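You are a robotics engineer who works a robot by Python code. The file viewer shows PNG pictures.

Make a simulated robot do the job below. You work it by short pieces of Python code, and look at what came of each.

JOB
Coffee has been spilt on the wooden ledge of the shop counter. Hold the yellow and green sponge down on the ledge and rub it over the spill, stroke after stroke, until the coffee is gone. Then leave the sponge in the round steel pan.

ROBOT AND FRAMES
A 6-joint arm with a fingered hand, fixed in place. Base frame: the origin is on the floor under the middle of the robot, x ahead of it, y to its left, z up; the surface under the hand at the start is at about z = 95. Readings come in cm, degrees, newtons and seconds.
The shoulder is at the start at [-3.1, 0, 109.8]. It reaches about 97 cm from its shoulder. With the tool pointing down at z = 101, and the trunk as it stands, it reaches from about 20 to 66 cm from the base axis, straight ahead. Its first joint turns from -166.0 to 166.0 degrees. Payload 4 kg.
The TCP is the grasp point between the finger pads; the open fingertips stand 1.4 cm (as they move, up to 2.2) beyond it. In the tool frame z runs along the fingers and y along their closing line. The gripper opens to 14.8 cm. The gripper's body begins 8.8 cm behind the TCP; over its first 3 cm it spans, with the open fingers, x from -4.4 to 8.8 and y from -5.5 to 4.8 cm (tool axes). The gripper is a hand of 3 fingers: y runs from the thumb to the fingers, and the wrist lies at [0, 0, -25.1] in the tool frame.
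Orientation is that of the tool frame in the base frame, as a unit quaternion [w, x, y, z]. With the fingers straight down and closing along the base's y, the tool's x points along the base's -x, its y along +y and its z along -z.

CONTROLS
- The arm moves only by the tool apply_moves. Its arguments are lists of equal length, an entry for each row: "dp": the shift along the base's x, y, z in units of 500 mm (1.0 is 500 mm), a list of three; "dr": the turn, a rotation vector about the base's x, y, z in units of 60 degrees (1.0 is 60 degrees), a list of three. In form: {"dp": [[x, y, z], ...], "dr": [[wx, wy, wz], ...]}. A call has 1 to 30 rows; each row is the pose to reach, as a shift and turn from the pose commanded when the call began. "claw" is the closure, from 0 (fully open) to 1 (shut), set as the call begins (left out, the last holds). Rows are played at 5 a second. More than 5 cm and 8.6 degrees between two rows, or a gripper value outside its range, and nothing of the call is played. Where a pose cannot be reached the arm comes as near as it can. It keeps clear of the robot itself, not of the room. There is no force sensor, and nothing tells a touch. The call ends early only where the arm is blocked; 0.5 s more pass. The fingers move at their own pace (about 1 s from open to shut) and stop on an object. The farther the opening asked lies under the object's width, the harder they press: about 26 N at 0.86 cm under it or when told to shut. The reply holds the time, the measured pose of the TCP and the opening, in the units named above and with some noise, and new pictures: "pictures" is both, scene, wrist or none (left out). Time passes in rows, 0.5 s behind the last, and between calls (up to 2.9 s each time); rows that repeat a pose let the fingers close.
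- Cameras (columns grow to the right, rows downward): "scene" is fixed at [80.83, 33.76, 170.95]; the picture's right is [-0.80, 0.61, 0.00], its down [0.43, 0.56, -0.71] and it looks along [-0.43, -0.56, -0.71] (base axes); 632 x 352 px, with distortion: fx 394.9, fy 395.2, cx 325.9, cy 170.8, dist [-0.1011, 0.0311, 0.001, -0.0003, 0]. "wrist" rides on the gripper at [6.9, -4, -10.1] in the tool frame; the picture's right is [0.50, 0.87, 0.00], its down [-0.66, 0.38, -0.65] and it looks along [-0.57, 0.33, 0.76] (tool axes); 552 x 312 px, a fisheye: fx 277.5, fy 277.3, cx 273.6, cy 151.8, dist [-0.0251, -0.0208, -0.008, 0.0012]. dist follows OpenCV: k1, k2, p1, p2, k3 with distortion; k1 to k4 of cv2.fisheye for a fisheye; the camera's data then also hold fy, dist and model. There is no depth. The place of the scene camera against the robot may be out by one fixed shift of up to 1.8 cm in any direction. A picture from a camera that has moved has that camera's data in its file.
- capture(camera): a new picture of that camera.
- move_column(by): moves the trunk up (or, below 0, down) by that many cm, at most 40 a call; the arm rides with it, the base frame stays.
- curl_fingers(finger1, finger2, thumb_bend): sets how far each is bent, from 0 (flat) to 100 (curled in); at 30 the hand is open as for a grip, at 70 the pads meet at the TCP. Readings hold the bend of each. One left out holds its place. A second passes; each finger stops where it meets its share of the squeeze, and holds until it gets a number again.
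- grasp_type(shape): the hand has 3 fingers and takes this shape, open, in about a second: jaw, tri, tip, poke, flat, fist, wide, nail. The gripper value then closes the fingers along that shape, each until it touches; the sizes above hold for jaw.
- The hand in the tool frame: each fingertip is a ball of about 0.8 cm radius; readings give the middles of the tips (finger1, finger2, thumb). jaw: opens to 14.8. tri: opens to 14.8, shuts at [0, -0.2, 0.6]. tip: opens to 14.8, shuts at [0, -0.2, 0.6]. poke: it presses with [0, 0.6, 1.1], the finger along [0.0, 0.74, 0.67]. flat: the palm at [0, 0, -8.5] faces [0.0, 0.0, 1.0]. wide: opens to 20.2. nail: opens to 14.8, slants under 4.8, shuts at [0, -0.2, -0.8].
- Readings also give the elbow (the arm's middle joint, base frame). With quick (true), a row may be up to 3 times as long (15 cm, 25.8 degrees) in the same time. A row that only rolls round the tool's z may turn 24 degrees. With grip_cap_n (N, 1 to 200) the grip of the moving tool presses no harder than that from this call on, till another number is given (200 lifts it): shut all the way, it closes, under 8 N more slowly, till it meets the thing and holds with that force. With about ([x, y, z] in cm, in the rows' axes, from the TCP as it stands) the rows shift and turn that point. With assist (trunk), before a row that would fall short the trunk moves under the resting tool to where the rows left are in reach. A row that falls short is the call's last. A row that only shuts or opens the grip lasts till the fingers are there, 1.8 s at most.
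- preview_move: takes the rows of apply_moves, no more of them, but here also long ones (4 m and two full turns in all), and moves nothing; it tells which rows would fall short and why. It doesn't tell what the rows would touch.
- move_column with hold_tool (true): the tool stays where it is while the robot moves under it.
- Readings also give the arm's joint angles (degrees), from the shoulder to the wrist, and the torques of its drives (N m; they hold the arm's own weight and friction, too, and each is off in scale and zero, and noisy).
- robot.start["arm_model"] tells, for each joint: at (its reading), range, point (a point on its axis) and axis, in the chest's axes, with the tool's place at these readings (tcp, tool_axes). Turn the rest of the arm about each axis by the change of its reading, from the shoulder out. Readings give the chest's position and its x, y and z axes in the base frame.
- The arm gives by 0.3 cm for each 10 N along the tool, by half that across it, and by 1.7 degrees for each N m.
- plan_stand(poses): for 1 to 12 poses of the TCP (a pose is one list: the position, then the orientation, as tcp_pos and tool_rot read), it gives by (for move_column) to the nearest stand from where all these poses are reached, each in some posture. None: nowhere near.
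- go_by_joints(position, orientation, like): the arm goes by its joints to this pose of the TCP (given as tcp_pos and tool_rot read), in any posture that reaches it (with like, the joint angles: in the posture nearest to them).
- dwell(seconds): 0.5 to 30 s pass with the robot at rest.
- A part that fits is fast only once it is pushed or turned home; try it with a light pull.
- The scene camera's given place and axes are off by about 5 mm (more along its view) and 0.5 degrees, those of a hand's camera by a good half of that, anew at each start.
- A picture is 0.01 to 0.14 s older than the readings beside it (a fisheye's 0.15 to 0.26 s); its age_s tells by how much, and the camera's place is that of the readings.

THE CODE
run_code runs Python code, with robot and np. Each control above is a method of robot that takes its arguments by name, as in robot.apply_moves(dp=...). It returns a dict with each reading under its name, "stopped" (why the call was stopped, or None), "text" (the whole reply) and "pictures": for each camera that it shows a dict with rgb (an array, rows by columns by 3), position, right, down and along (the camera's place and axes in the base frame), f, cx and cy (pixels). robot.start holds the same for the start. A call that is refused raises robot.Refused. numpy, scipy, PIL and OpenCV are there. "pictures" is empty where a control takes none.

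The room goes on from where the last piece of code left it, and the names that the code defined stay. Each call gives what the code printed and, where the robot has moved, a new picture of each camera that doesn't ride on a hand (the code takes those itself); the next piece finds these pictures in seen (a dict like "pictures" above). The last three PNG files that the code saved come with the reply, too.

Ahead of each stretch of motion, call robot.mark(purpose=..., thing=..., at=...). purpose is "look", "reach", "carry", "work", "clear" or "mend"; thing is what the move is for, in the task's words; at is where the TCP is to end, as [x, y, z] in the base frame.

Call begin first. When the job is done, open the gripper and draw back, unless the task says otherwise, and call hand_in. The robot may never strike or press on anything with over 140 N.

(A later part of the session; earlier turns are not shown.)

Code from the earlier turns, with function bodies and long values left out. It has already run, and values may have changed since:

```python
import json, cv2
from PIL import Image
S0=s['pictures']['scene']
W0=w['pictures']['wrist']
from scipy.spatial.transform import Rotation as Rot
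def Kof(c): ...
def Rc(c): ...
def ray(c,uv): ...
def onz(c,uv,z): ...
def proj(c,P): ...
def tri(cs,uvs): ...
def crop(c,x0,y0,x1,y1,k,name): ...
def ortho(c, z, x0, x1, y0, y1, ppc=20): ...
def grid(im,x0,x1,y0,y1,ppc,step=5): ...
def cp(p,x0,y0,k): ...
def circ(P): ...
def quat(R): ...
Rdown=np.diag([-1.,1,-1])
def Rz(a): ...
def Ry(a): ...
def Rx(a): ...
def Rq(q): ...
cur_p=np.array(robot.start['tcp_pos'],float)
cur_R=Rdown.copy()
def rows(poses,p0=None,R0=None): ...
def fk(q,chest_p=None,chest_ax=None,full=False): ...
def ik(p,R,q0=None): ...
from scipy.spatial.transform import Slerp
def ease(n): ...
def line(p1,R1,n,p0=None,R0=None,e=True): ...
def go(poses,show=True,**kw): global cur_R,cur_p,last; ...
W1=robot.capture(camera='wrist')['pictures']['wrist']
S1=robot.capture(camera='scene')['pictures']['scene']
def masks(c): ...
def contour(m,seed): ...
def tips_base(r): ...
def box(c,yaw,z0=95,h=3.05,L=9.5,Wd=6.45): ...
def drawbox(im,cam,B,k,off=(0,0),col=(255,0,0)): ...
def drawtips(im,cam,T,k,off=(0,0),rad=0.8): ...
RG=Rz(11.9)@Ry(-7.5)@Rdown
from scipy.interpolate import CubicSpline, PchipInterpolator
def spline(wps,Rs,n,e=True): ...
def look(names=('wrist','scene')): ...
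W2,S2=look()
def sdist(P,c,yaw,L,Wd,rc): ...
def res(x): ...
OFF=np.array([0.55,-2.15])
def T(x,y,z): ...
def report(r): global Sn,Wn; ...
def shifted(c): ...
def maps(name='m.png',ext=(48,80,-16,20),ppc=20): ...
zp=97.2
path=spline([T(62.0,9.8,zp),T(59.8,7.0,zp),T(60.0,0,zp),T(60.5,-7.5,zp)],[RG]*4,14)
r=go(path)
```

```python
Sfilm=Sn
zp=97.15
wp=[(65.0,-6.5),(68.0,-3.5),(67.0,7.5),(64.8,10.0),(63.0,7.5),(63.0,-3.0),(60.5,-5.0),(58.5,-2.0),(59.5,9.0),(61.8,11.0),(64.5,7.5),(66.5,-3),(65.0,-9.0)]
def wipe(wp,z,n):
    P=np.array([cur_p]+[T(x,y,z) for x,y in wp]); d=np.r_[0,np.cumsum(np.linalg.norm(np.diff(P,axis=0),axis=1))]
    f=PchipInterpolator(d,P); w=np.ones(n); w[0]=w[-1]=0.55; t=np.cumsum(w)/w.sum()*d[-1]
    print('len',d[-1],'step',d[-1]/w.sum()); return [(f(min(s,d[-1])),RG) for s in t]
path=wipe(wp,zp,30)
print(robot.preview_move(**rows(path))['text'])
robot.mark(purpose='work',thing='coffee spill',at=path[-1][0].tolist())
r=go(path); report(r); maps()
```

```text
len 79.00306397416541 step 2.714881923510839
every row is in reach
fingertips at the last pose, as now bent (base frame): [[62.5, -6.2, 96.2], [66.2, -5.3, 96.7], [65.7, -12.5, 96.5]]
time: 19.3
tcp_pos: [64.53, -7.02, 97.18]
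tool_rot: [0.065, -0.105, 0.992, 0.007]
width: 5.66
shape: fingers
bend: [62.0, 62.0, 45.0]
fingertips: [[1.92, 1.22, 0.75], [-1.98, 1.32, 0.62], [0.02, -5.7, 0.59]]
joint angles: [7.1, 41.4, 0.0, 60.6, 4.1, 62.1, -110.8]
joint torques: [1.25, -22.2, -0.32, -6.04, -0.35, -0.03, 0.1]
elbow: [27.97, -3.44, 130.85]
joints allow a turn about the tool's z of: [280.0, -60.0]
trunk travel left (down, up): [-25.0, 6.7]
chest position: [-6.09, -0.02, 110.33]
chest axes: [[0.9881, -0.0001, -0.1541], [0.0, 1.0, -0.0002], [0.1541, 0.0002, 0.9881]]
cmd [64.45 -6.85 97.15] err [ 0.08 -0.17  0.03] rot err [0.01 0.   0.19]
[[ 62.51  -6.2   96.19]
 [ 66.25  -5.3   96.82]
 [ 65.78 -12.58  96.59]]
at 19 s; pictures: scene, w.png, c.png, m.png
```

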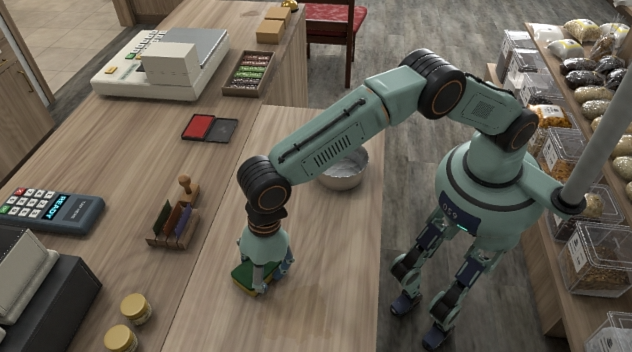

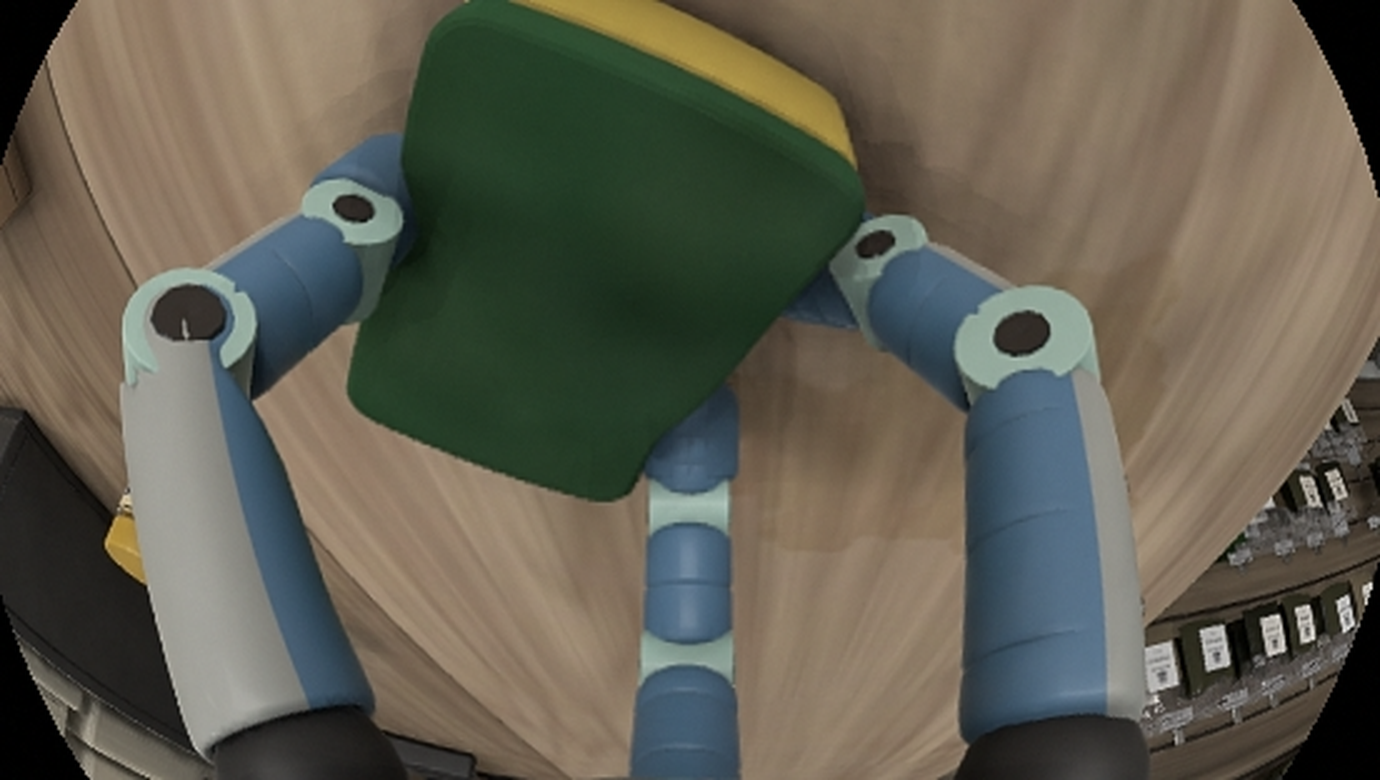

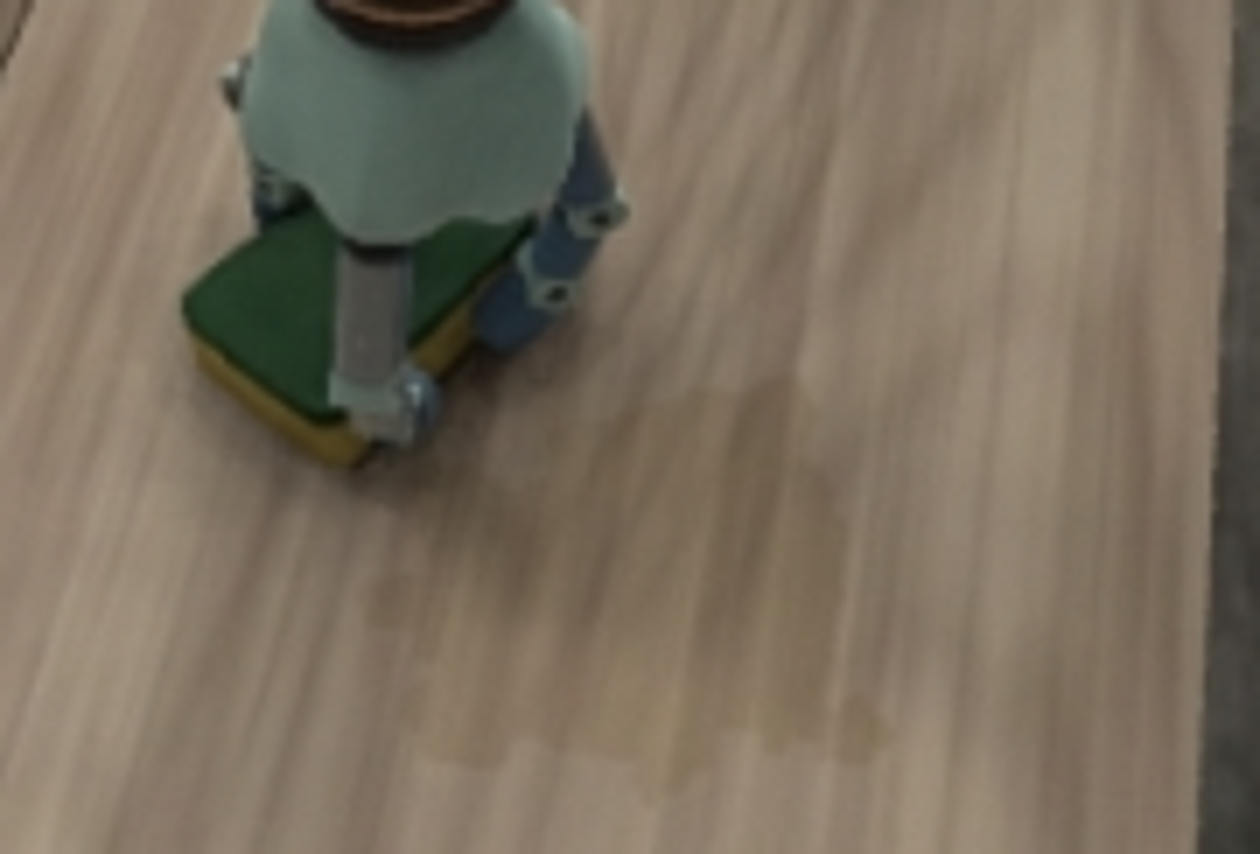

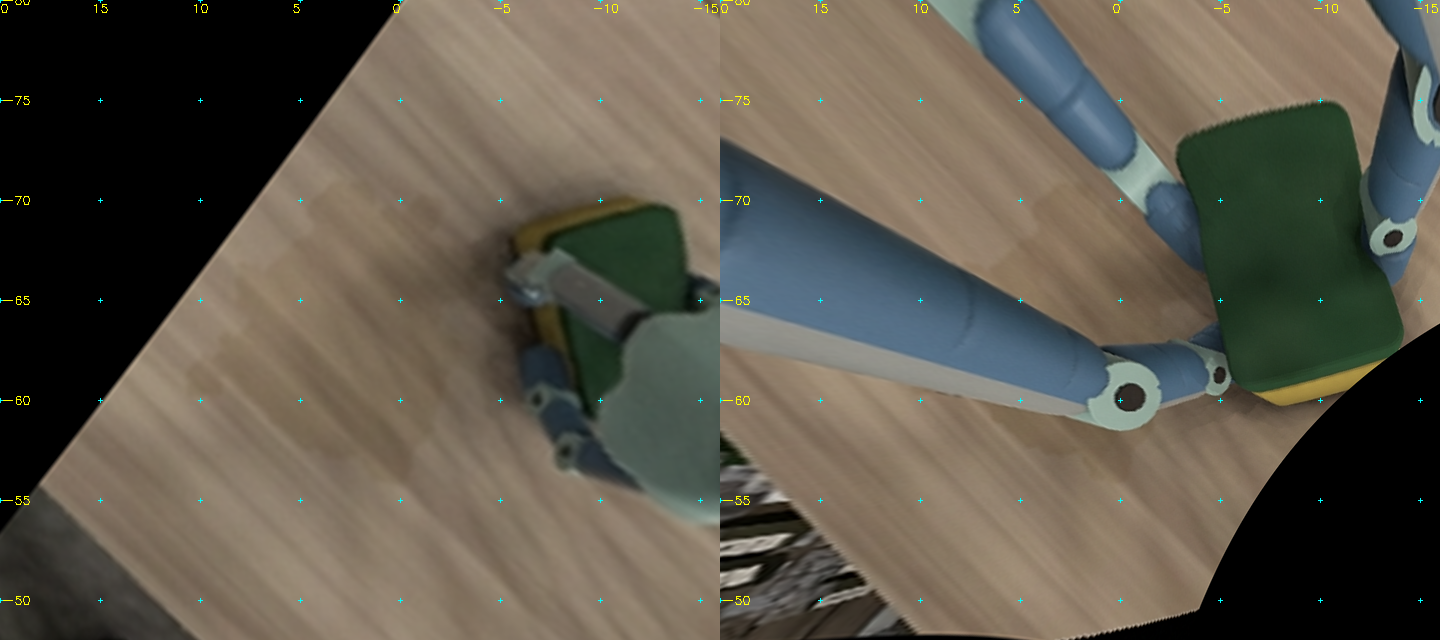

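```python
def avg(cam,n=8):
    cs=[robot.capture(camera=cam)['pictures'][cam] for _ in range(n)]
    d=dict(cs[-1]); d['rgb']=np.mean([c['rgb'].astype(np.float32) for c in cs],0).astype(np.float32); return d
EXT=(50,76,-10,16)
def chroma(c,scene=True,ppc=16):
    c=dict(shifted(c) if scene else c); c['rgb']=c['rgb'].astype(np.float32)
    o=ortho(c,95.1,*EXT,ppc); o=cv2.GaussianBlur(o,(0,0),2.5)+1
    return np.log(o[...,1]/o[...,2])
def show(ms,name='m.png',lo=-0.02,hi=0.14):
    out=[]
    for m in ms:
        ref=np.median(m[int((76-54.5)*16):int((76-52)*16),int((16-6)*16):int((16+2)*16)])
        v=np.clip((m-ref-lo)/(hi-lo),0,1); im=cv2.applyColorMap((v*255).astype(np.uint8),cv2.COLORMAP_VIRIDIS)[...,::-1].copy()
        out.append(grid(im,*EXT,16))
        print([round(float(np.mean(m[int((76-x-1)*16):int((76-x+1)*16),int((16-y-1)*16):int((16-y+1)*16)])-ref),3) for x,y in ((59,2),(62,6),(64,2),(68,2),(66,6),(62,-0.5),(73,0),(66,11))])
    Image.fromarray(np.hstack(out)).save(name)
SA=avg('scene'); hist=[chroma(Sfilm),chroma(SA)]; show(hist)
```

```text
[0.081, 0.06, 0.062, 0.057, 0.06, 0.083, -0.007, -0.117]
[0.068, 0.047, 0.049, 0.039, 0.044, 0.064, -0.005, -0.115]
at 19 s; pictures: m.png
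```

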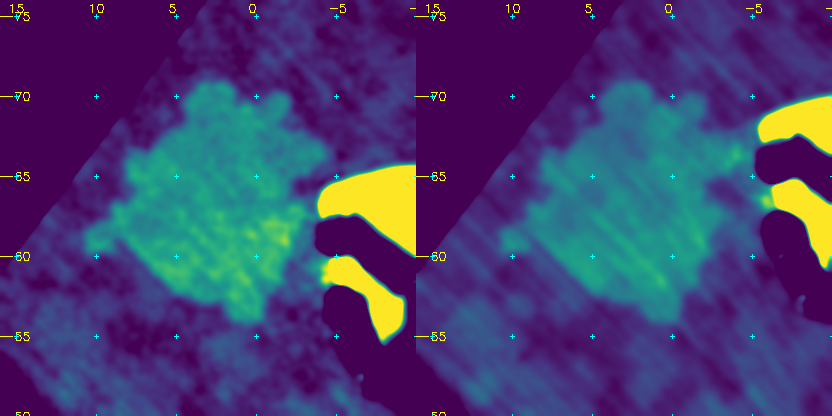

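```python
WA=avg('wrist',6)
def hp(c,z,ext,ppc=15):
    c=dict(c); c['rgb']=c['rgb'].astype(np.float32)
    o=np.log(ortho(c,z,*ext,ppc).clip(0).mean(2)+5); return (cv2.GaussianBlur(o,(0,0),1.5)-cv2.GaussianBlur(o,(0,0),12)).astype(np.float32)
# seam line of the ledge in each wrist picture
def seam(c,z):
    ext=(66,84,-32,-8); o=ortho(c,z,*ext,15).astype(np.uint8); return grid(o,*ext,15)
ims=[np.hstack([seam(c,z) for c in (W0,W1,W2,WA)]) for z in (94.5,95,95.5)]
Image.fromarray(np.vstack(ims)).save('m.png')
ext=(52,82,-14,22)
Image.fromarray(np.hstack([grid(np.clip(hp(c,95,ext)*1500+128,0,255).astype(np.uint8)[...,None].repeat(3,2),*ext,15) for c in (W1,W2,WA)])).save('c.png')
```

```text
at 19 s; pictures: m.png, c.png
```

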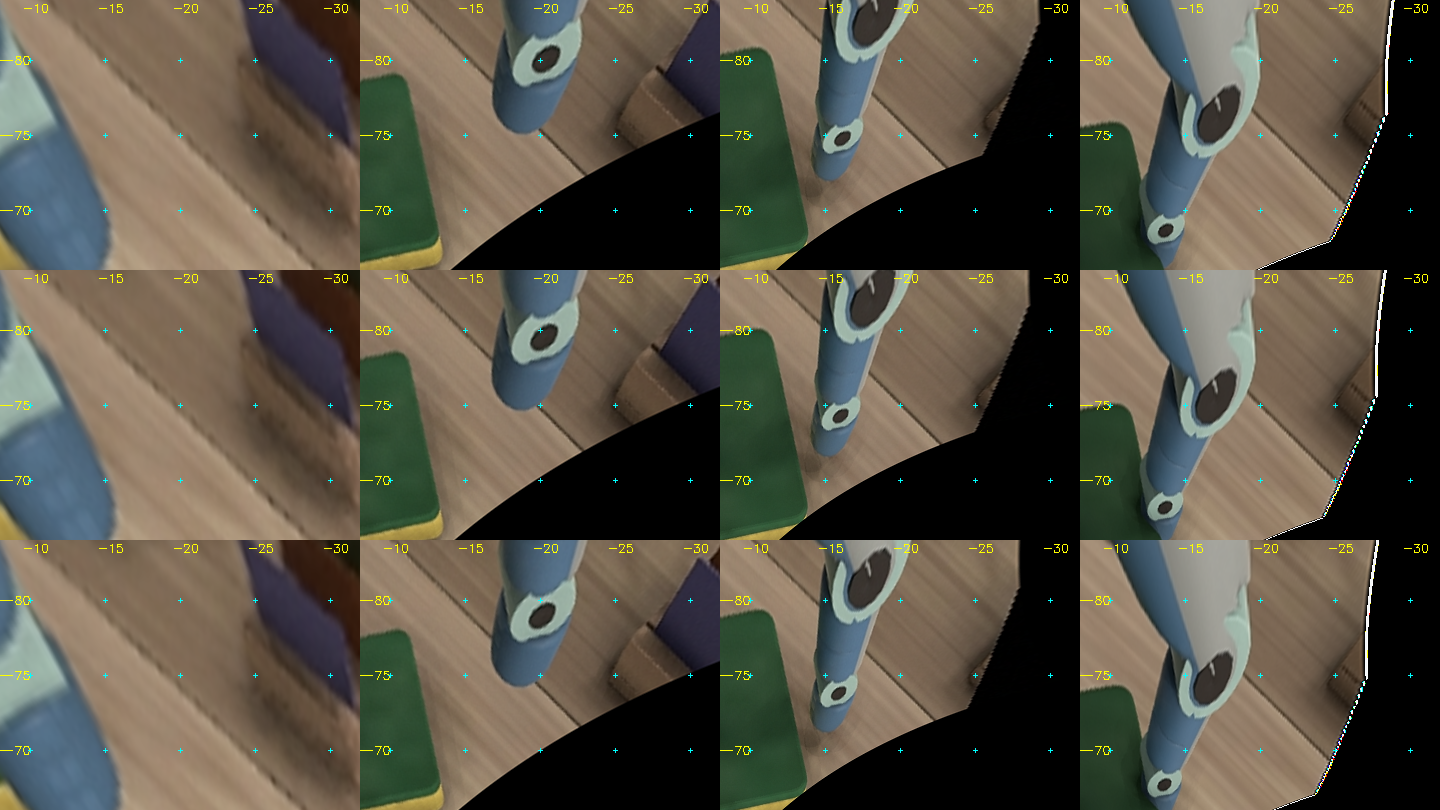

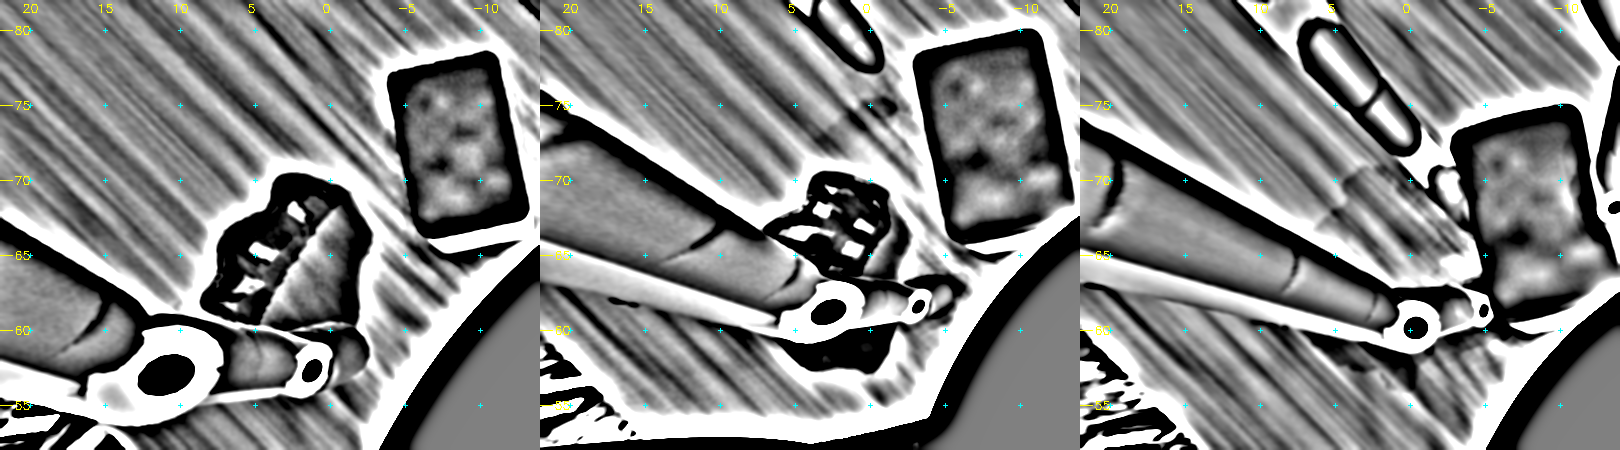

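```python
RW=Rz(11.9)@Ry(-4.5)@Rdown
def wipe(wp,z,n,R1=None):
    R1=cur_R if R1 is None else R1
    P=np.array([cur_p]+[T(x,y,z) for x,y in wp]); d=np.r_[0,np.cumsum(np.linalg.norm(np.diff(P,axis=0),axis=1))]
    f=PchipInterpolator(d,P); w=np.ones(n); w[0]=w[-1]=0.55; t=np.cumsum(w)/w.sum()*d[-1]
    s=Slerp([0,1],Rot.from_matrix([cur_R,R1]))
    print('len',d[-1],'step',d[-1]/w.sum()); return [(f(min(u,d[-1])),s(min(1,u/d[1])).as_matrix()) for u in t]
loop=[(67.3,-2.5),(66.8,6.0),(63.5,9.0),(60.0,8.5),(59.0,-1.0),(62.5,-3.5)]
wp=loop*2+loop[:5]+[(61.5,-5),(63.5,-9.5)]
path=wipe(wp,96.85,30,RW)
print(robot.preview_move(**rows(path))['text'])
robot.mark(purpose='work',thing='coffee spill',at=path[-1][0].tolist())
r=go(path); report(r); SA=avg('scene'); hist.append(chroma(SA)); show(hist[-3:])
```

```text
len 113.13891729595409 step 3.887935302266463
every row is in reach
fingertips at the last pose, as now bent (base frame): [[60.9, -6.6, 95.9], [64.6, -5.8, 96.2], [64.2, -13.1, 96.2]]
time: 25.6
tcp_pos: [63.06, -7.58, 96.91]
tool_rot: [0.039, -0.104, 0.994, 0.005]
width: 5.65
shape: fingers
bend: [62.0, 62.0, 45.0]
fingertips: [[1.91, 1.2, 0.61], [-1.83, 1.23, 0.6], [0.02, -5.7, 0.59]]
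joint angles: [7.5, 41.3, 0.0, 61.2, 3.1, 64.4, -110.5]
joint torques: [0.56, -22.57, -0.27, -6.33, -0.27, -0.26, 0.05]
elbow: [28.14, -3.87, 130.8]
joints allow a turn about the tool's z of: [280.0, -60.0]
trunk travel left (down, up): [-25.0, 6.7]
chest position: [-6.1, -0.03, 110.33]
chest axes: [[0.9881, 0.0, -0.154], [0.0, 1.0, -0.0001], [0.154, 0.0001, 0.9881]]
cmd [62.95 -7.35 96.85] err [ 0.11 -0.23  0.06] rot err [0.1  0.02 0.05]
[[ 61.    -6.79  96.15]
 [ 64.64  -5.99  96.46]
 [ 64.27 -13.15  96.31]]
[0.081, 0.06, 0.062, 0.057, 0.06, 0.083, -0.007, -0.117]
[0.068, 0.047, 0.049, 0.039, 0.044, 0.064, -0.005, -0.115]
[0.047, 0.026, 0.028, 0.021, 0.028, 0.045, -0.007, -0.115]
at 26 s; pictures: scene, w.png, c.png, m.png
```

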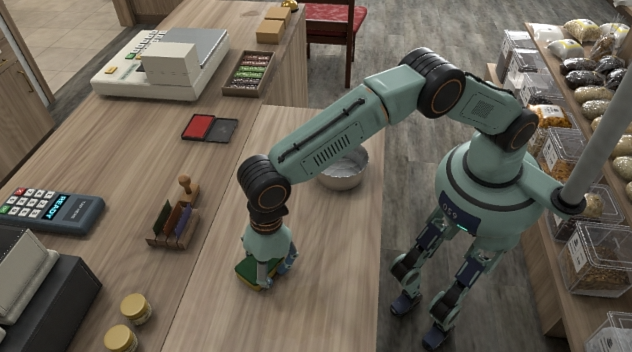

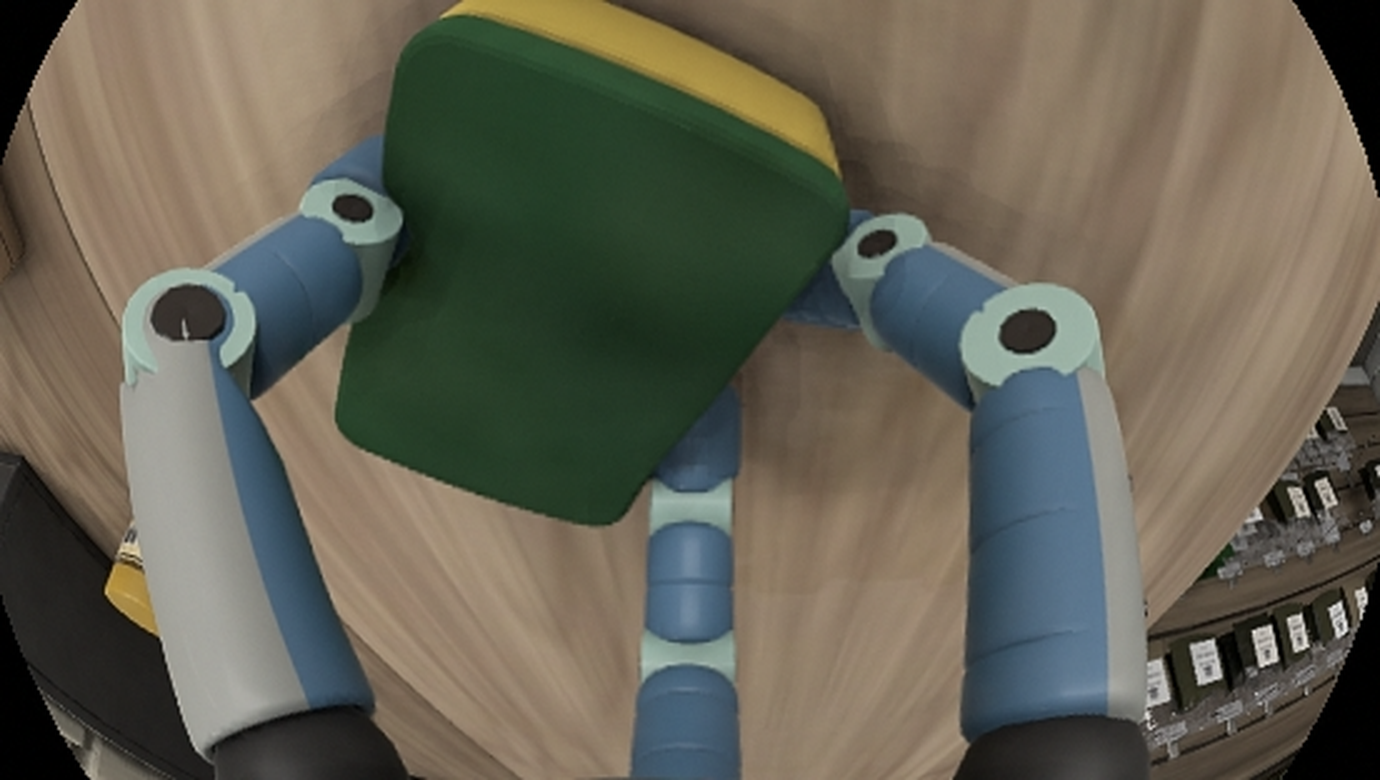

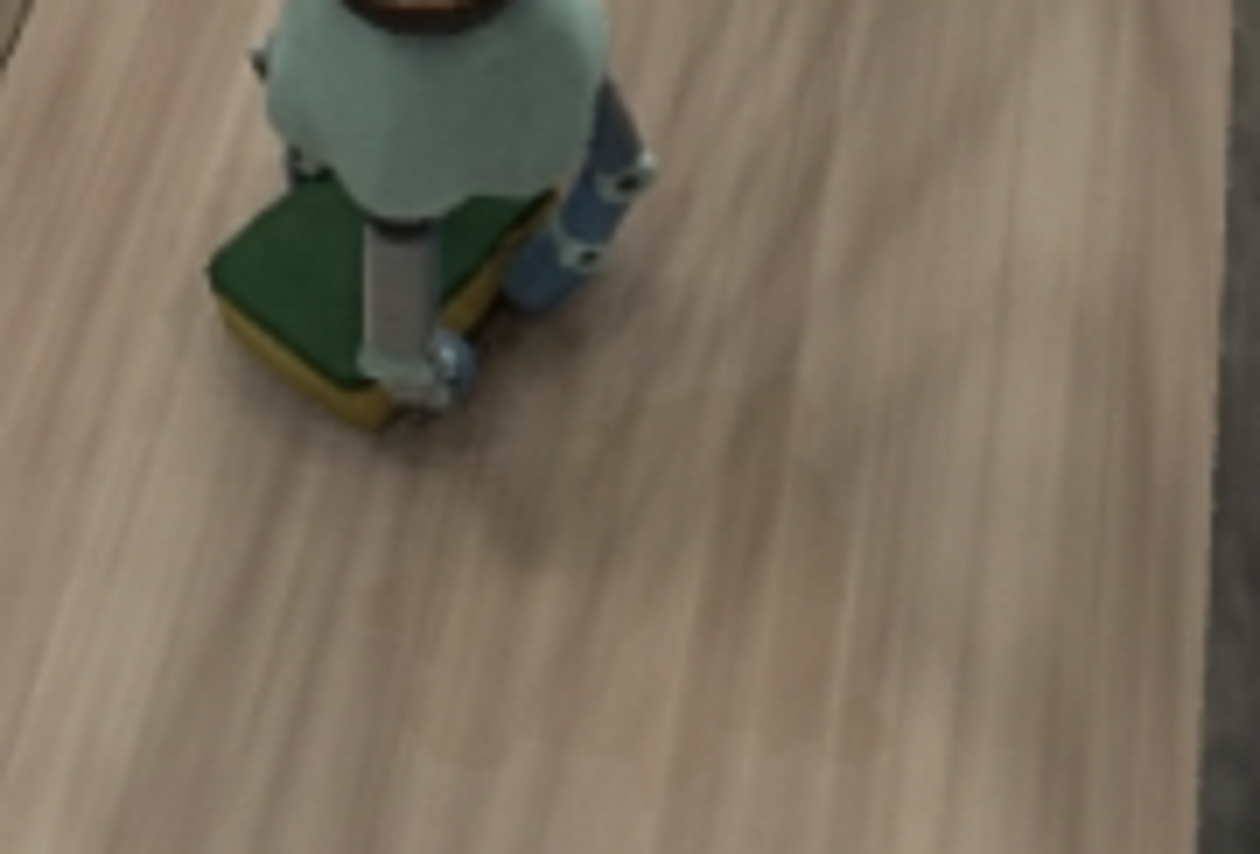

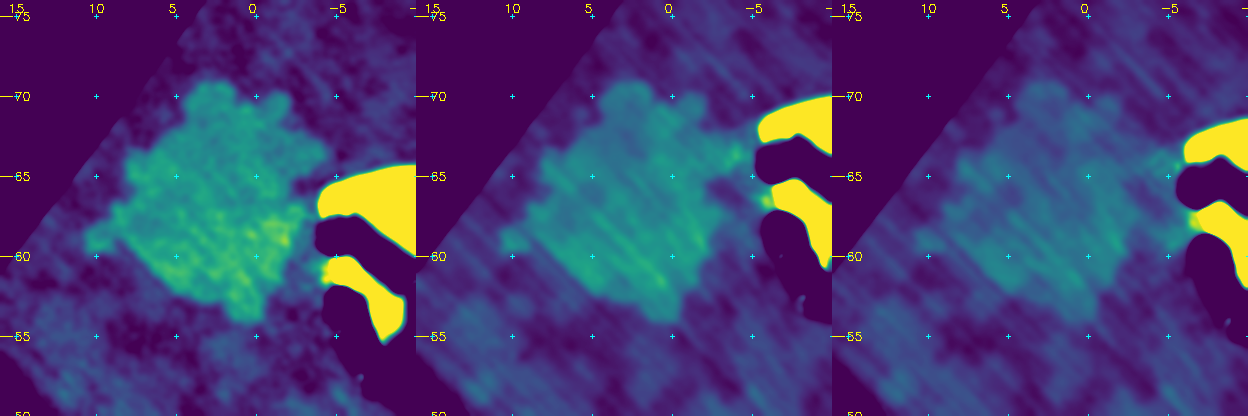

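```python
loopN=[(63.0,-2.0),(62.5,7.0),(60.5,9.5),(58.8,6.0),(58.5,-1.0),(61.0,-3.5)]
wp=loop+loopN+loop[:5]+[(60,-3.5)]
path=wipe(wp,96.8,30)
robot.mark(purpose='work',thing='coffee spill',at=path[-1][0].tolist())
r=go(path)
wp=[(63.5,-3.5)]+loop+loopN+loop[:5]+[(61.5,-5),(63.0,-9.5)]
path=wipe(wp,96.8,30)
robot.mark(purpose='work',thing='coffee spill',at=path[-1][0].tolist())
if not r['stopped']: r=go(path)
report(r); SA=avg('scene'); hist.append(chroma(SA)); show(hist[-3:],hi=0.08)
```

```text
len 101.69231900590722 step 3.494581409137705
time: 32.0
tcp_pos: [59.52, -1.6, 96.86]
tool_rot: [0.04, -0.105, 0.994, 0.004]
width: 5.66
shape: fingers
bend: [62.0, 62.0, 45.0]
fingertips: [[1.8, 1.26, 0.61], [-1.83, 1.23, 0.6], [0.02, -5.7, 0.59]]
joint angles: [2.0, 34.2, 0.0, 74.7, 1.8, 57.9, -104.9]
joint torques: [0.31, -20.42, -0.38, -5.74, -0.34, -0.22, 0.06]
elbow: [24.98, -0.62, 134.55]
joints allow a turn about the tool's z of: [270.0, -60.0]
trunk travel left (down, up): [-25.0, 6.7]
chest position: [-6.09, -0.03, 110.34]
chest axes: [[0.9881, 0.0, -0.1541], [0.0, 1.0, 0.0], [0.1541, 0.0, 0.9881]]
cmd [59.45 -1.35 96.8 ] err [ 0.07 -0.25  0.06] rot err [-0.   -0.11  0.16]
len 107.9244401622359 step 3.7087436481868004
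time: 38.5
tcp_pos: [62.26, -7.39, 96.74]
tool_rot: [0.04, -0.104, 0.994, 0.004]
width: 5.65
shape: fingers
bend: [62.0, 62.0, 45.0]
fingertips: [[1.8, 1.26, 0.61], [-1.83, 1.23, 0.6], [0.02, -5.7, 0.59]]
joint angles: [7.4, 39.8, 0.0, 64.5, 3.2, 62.7, -110.6]
joint torques: [1.44, -20.88, -0.55, -5.42, -0.59, -0.24, 0.05]
elbow: [27.07, -3.38, 132.02]
joints allow a turn about the tool's z of: [280.0, -60.0]
trunk travel left (down, up): [-25.0, 6.7]
chest position: [-6.12, -0.0, 110.33]
chest axes: [[0.9881, -0.0001, -0.1538], [0.0, 1.0, -0.0004], [0.1538, 0.0003, 0.9881]]
cmd [62.45 -7.35 96.8 ] err [-0.19 -0.04 -0.06] rot err [ 0.   -0.11  0.05]
[[ 60.29  -6.52  95.99]
 [ 63.84  -5.8   96.29]
 [ 63.47 -12.96  96.15]]
[0.068, 0.047, 0.049, 0.039, 0.044, 0.064, -0.005, -0.115]
[0.047, 0.026, 0.028, 0.021, 0.028, 0.045, -0.007, -0.115]
[0.025, 0.002, 0.007, -0.0, 0.007, 0.024, -0.005, -0.114]
at 38 s; pictures: scene, w.png, c.png, m.png
```

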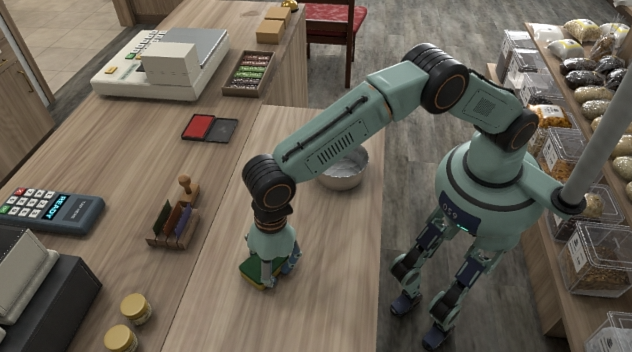

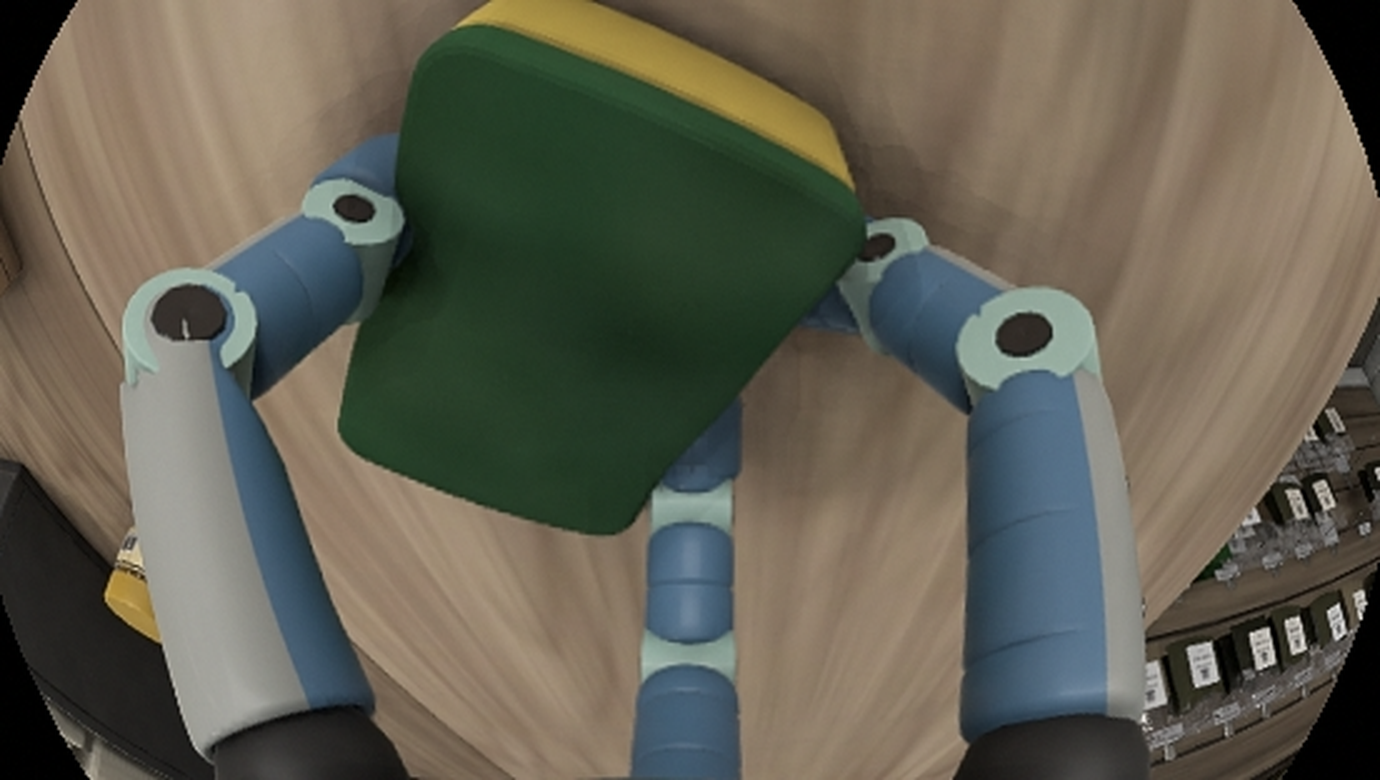

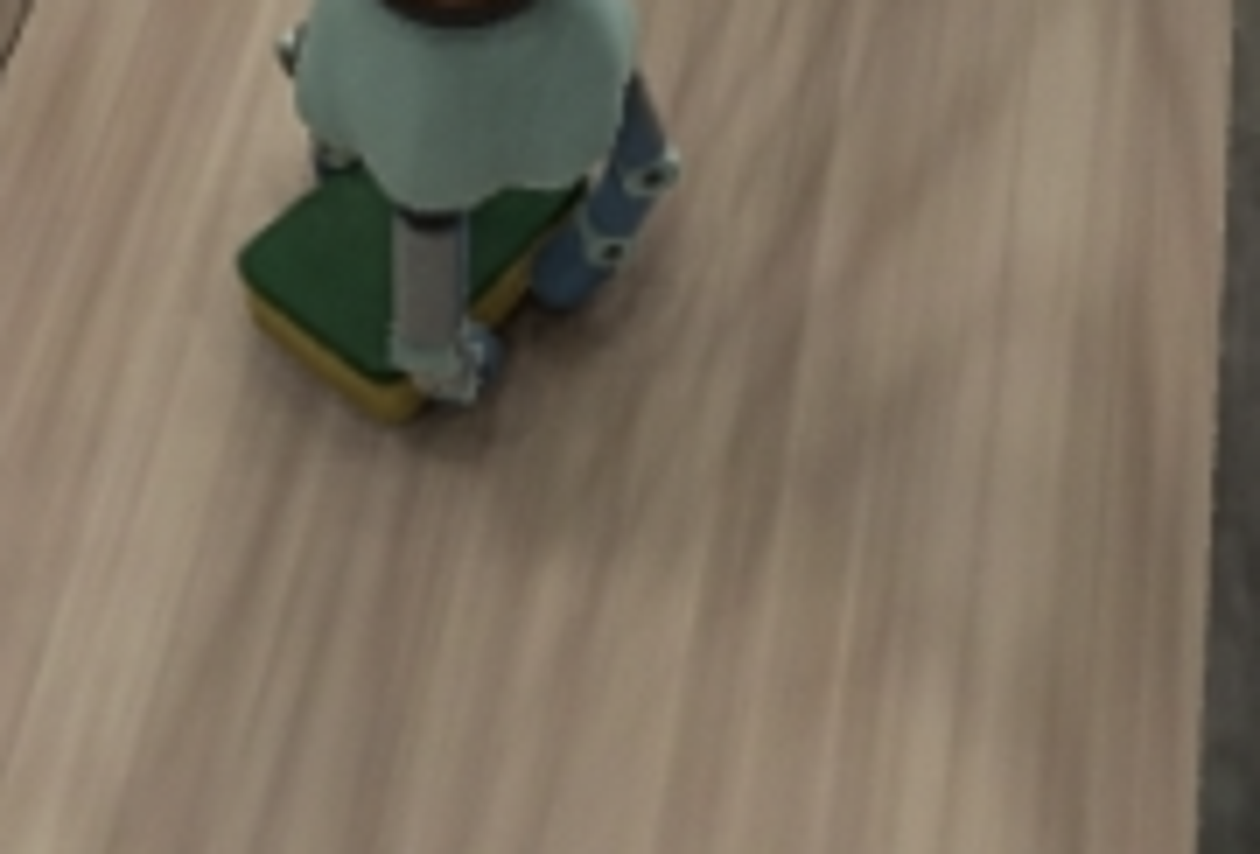

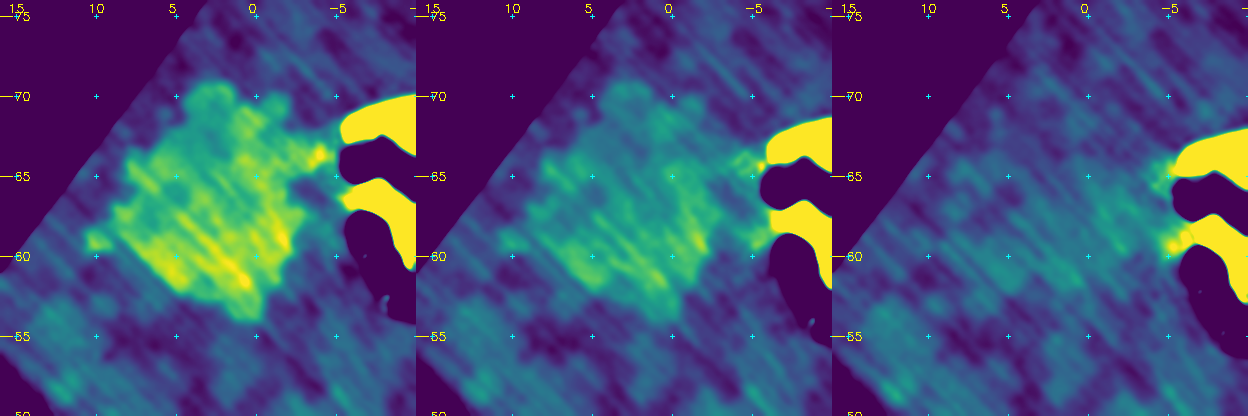

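```python
from scipy import ndimage as ndi
SA=avg('scene',24); hist[-1]=chroma(SA)
D=cv2.GaussianBlur(hist[1]-hist[-1],(0,0),2)
valid=np.ones(D.shape,bool); valid[:,int((16+4.0)*16):]=False
M=(D>0.02)&valid; l,n=ndi.label(M); M=ndi.binary_fill_holes(l==l[int(13*16),int(13*16)])
din=ndi.distance_transform_edt(M)/16; dout=ndi.distance_transform_edt(~M)/16
yy,xx=np.mgrid[:D.shape[0],:D.shape[1]]; X=76-yy/16; Y=16-xx/16; ang=np.degrees(np.arctan2(Y-2.7,X-63.3))
inn=(din>0.3)&(din<0.9)&(Y>-3); out=(dout>0.3)&(dout<0.9)&(Y>-3)
def steps(h): return np.array([h[inn&(ang>=a)&(ang<a+45)].mean()-h[out&(ang>=a)&(ang<a+45)].mean() for a in range(-180,180,45)])
np.set_printoptions(precision=3)
for h in hist: s=steps(h); print(s,round(s.mean(),4))
B=dict(S0); B['rgb']=np.mean([c['rgb'].astype(np.float32) for c in (S0,robot.start['pictures']['scene'],S1)],0)
hb=chroma(B)
d=hist[-1]-hb; d-=np.median(d[(dout>1)&(dout<3)&(Y>-2)])
im=cv2.applyColorMap((np.clip((d+0.03)/0.06,0,1)*255).astype(np.uint8),cv2.COLORMAP_VIRIDIS)[...,::-1].copy()
im2=cv2.applyColorMap((np.clip((hist[-1]-np.median(hist[-1][M])+0.03)/0.06,0,1)*255).astype(np.uint8),cv2.COLORMAP_VIRIDIS)[...,::-1].copy()
im3=im2.copy()
for i in (im,im3): cv2.drawContours(i,cv2.findContours(M.astype(np.uint8),0,1)[0],-1,(255,0,0),1)
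Image.fromarray(np.hstack([im,im2,im3])).resize((1872,624)).save('m.png')
WA=avg('wrist',12); w=WA['rgb']+1; ch=cv2.GaussianBlur(np.log(w[...,1]/w[...,2]),(0,0),0.8)
m0=np.median(ch[170:230,310:375]); im=cv2.applyColorMap((np.clip((ch-m0+0.05)/0.1,0,1)*255).astype(np.uint8),cv2.COLORMAP_VIRIDIS)[...,::-1]
Image.fromarray(np.hstack([im[80:280,270:530],np.clip((WA['rgb'][80:280,270:530]-60)*2,0,255).astype(np.uint8)])).resize((1820,700),Image.BICUBIC).save('w.png')
```

```text
[0.065 0.055 0.042 0.064 0.06  0.068 0.064 0.075] 0.0616
[0.047 0.048 0.04  0.046 0.04  0.046 0.046 0.055] 0.0459
[0.03  0.036 0.014 0.027 0.023 0.03  0.028 0.035] 0.028
[ 0.006  0.012 -0.009  0.01   0.004  0.011  0.007  0.015] 0.0072
at 38 s; pictures: m.png, w.png
```

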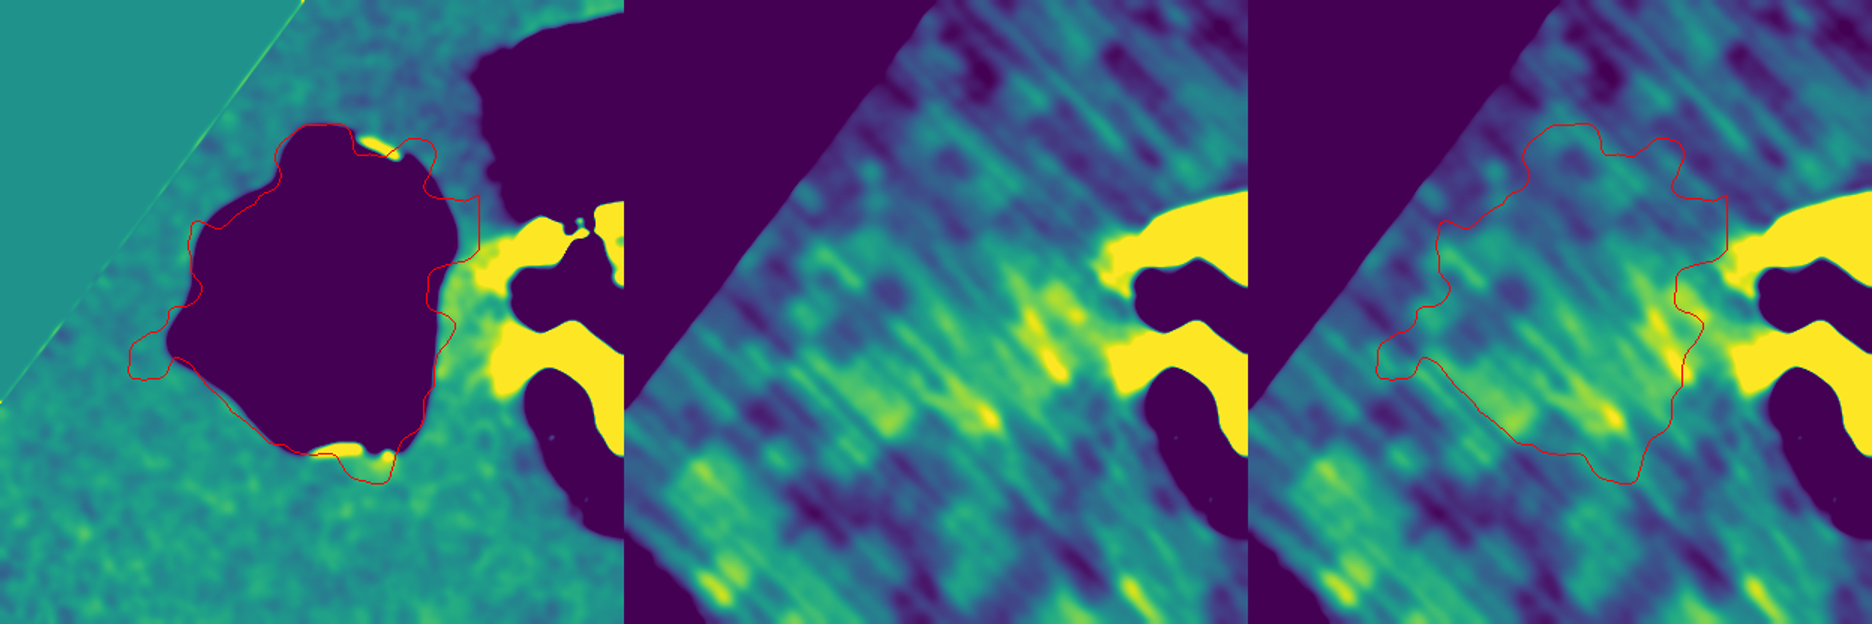

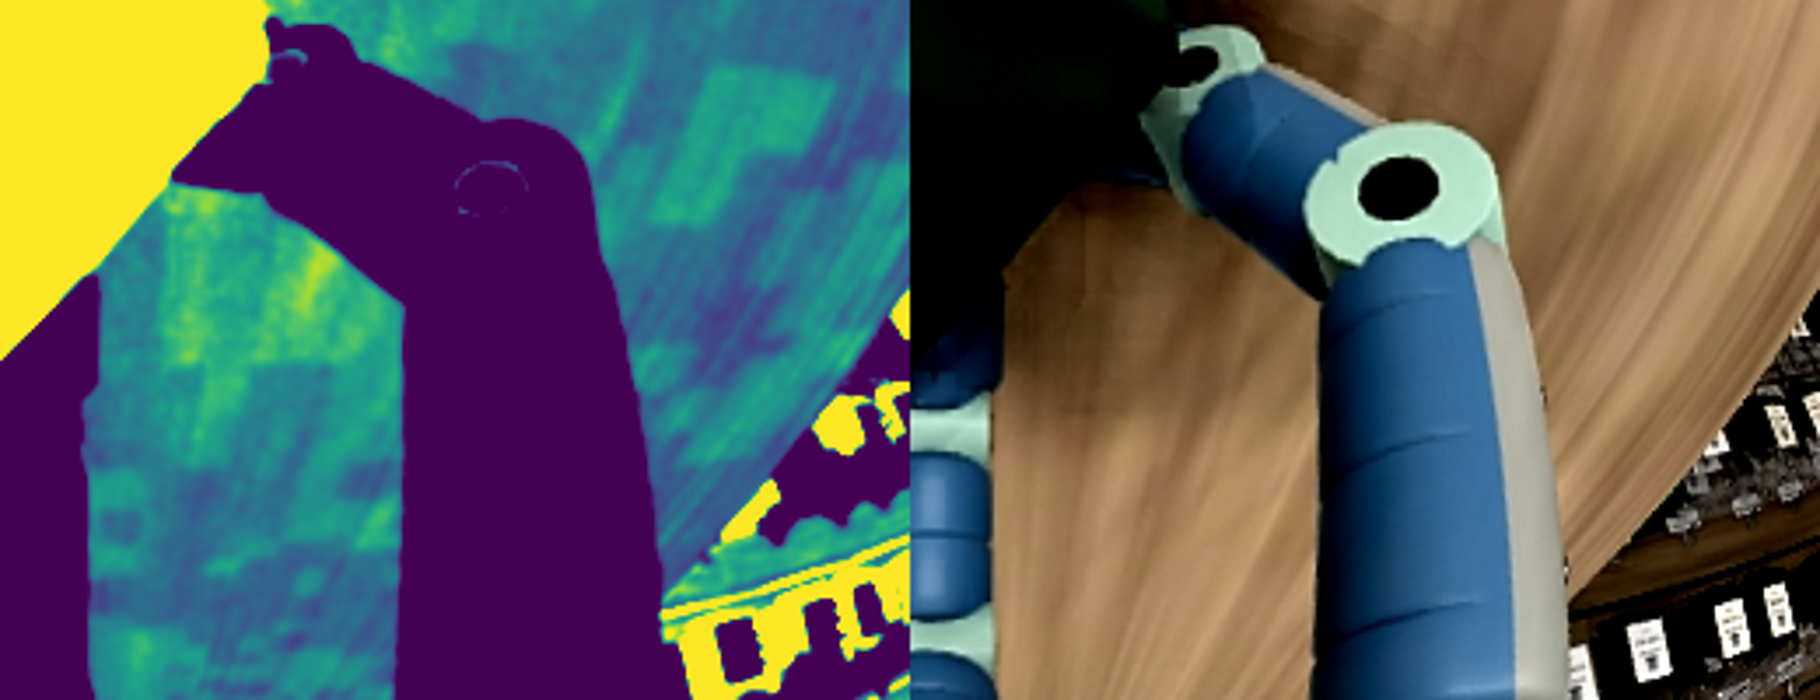

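```python
pud=ndi.binary_dilation(hb>0.25,iterations=7)
for cx,cy in ((61,9.9),(56.6,0.1),(69.6,-1.4),(66.4,8.0)):
    rr=np.hypot(X-cx,Y-cy); a=(rr<0.8)&~pud&(din>0.15); b=(rr<2.2)&(dout>0.4)&~pud
    print((cx,cy),a.sum(),[round(float((h-hb)[a].mean()-(h-hb)[b].mean()),4) if a.any() else None for h in hist])
# per-place fading against the rubbing it got
ims=[]
for a,b in ((0,1),(1,2),(2,3)):
    d=hist[a]-hist[b]; d-=np.median(d[(dout>1)&(dout<3)&(Y>-2)])
    ims.append(grid(cv2.applyColorMap((np.clip((d+0.005)/0.04,0,1)*255).astype(np.uint8),cv2.COLORMAP_VIRIDIS)[...,::-1].copy(),*EXT,16))
Image.fromarray(np.hstack(ims)).resize((1872,624)).save('m.png')
```

```text
(61, 9.9) 465 [0.0546, 0.0392, 0.0221, -0.0002]
(56.6, 0.1) 256 [0.0755, 0.0557, 0.0366, 0.0124]
(69.6, -1.4) 193 [0.0556, 0.0352, 0.0203, 0.0027]
(66.4, 8.0) 20 [0.0386, 0.0333, 0.0196, 0.0042]
at 38 s; pictures: m.png
```

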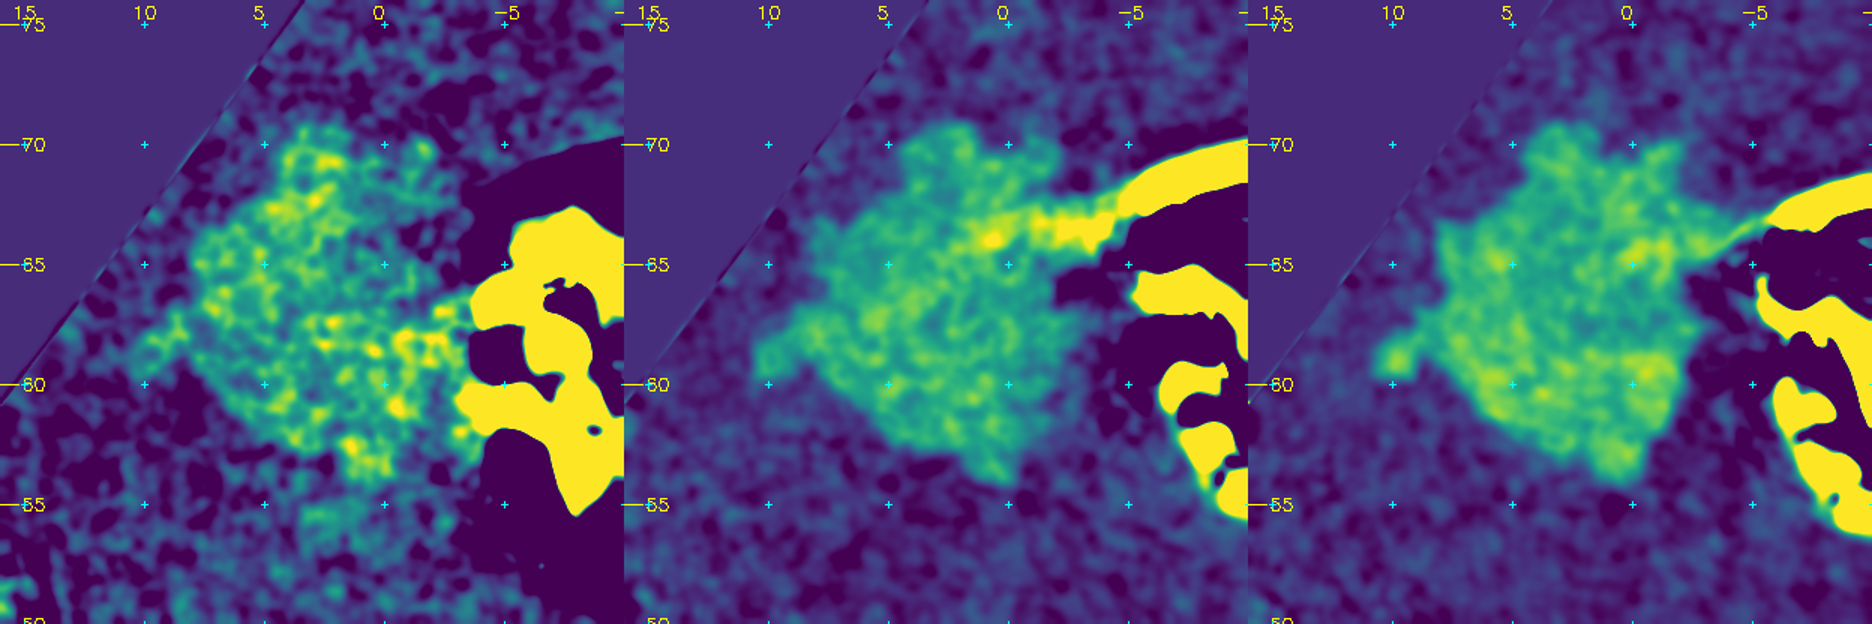

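```python
np.set_printoptions(precision=2)
def toolcam(c,r):
    R=Rq(r['tool_rot']); d=dict(c); d['position']=np.array([6.9,-4,-10.1])
    d['right']=np.array([0.5,0.866,0]); d['along']=np.array([-0.566,0.327,0.7567]); d['down']=np.cross(d['along'],d['right']); return d
TC=toolcam(WA,r)
def joint(uv,finger,hw=1.0):
    e=np.array([0.866,0.5,0]) if finger==1 else np.array([0,-1.,0]); n=np.array([0.5,-0.866,0]) if finger==1 else np.array([1.,0,0])
    d=ray(TC,[uv])[0]; p=TC['position']; t=(hw-n@p)/(n@d); x=p+t*d; return round(x@e,2),round(x[2],2),round(t,1)
print('now f1 PIP,DIP',joint((1025/2.5,333/2.5),1),joint((876/2.5,246/2.5),1))
print('now th PIP,DIP',joint((188/2.5,313/2.5),0),joint((353/2.5,208/2.5),0))
print('b36 f1',joint((1424/3,381/3),1),joint((1316/3,204/3),1),' th',joint((207/3,378/3),0),joint((337/3,213/3),0))
print('b30 f1',joint((929/2,252/2),1),joint((890/2,129/2),1))
print('PIP radius',68/2.5/277.5*joint((1025/2.5,333/2.5),1)[2],'DIP radius',51/2.5/277.5*joint((353/2.5,208/2.5),0)[2])
# held sponge, from the green top
Wi=dict(WA); Wi['rgb']=WA['rgb'].astype(np.uint8)
g=contour(masks(Wi)[0],(245,110)); P=onz(Wi,g,98.05)[:,:2].astype(np.float32); print(cv2.minAreaRect(P), r['tcp_pos'])
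Si=dict(shifted(SA)); Si['rgb']=SA['rgb'].astype(np.uint8)
ext=(54,72,-18,0)
Image.fromarray(np.hstack([grid(ortho(c,z,*ext,30),*ext,30) for c,z in ((Wi,98.05),(Si,98.05),(Si,95.05))])).save('m.png')
ext=(22,42,-33,-13)
Image.fromarray(np.hstack([grid(ortho(c,z,*ext,25),*ext,25) for c,z in ((W0,95.3),(W0,101.2),(shifted(S0),101.2))])).save('c.png')
```

```text
now f1 PIP,DIP (np.float64(5.25), np.float64(-4.06), np.float64(8.5)) (np.float64(3.97), np.float64(-1.03), np.float64(10.8))
now th PIP,DIP (np.float64(7.13), np.float64(-4.84), np.float64(8.5)) (np.float64(6.19), np.float64(-1.61), np.float64(10.6))
b36 f1 (np.float64(7.15), np.float64(-4.93), np.float64(8.5)) (np.float64(7.72), np.float64(-1.52), np.float64(11.1))  th (np.float64(7.29), np.float64(-4.97), np.float64(8.5)) (np.float64(7.5), np.float64(-1.62), np.float64(10.9))
b30 f1 (np.float64(6.89), np.float64(-4.72), np.float64(8.5)) (np.float64(8.06), np.float64(-1.47), np.float64(11.2))
PIP radius 0.8331531531531531 DIP radius 0.7792432432432432
((62.990482330322266, -9.797906875610352), (9.957244873046875, 6.733603477478027), 14.910014152526855) [62.26, -7.39, 96.74]
at 38 s; pictures: m.png, c.png
```

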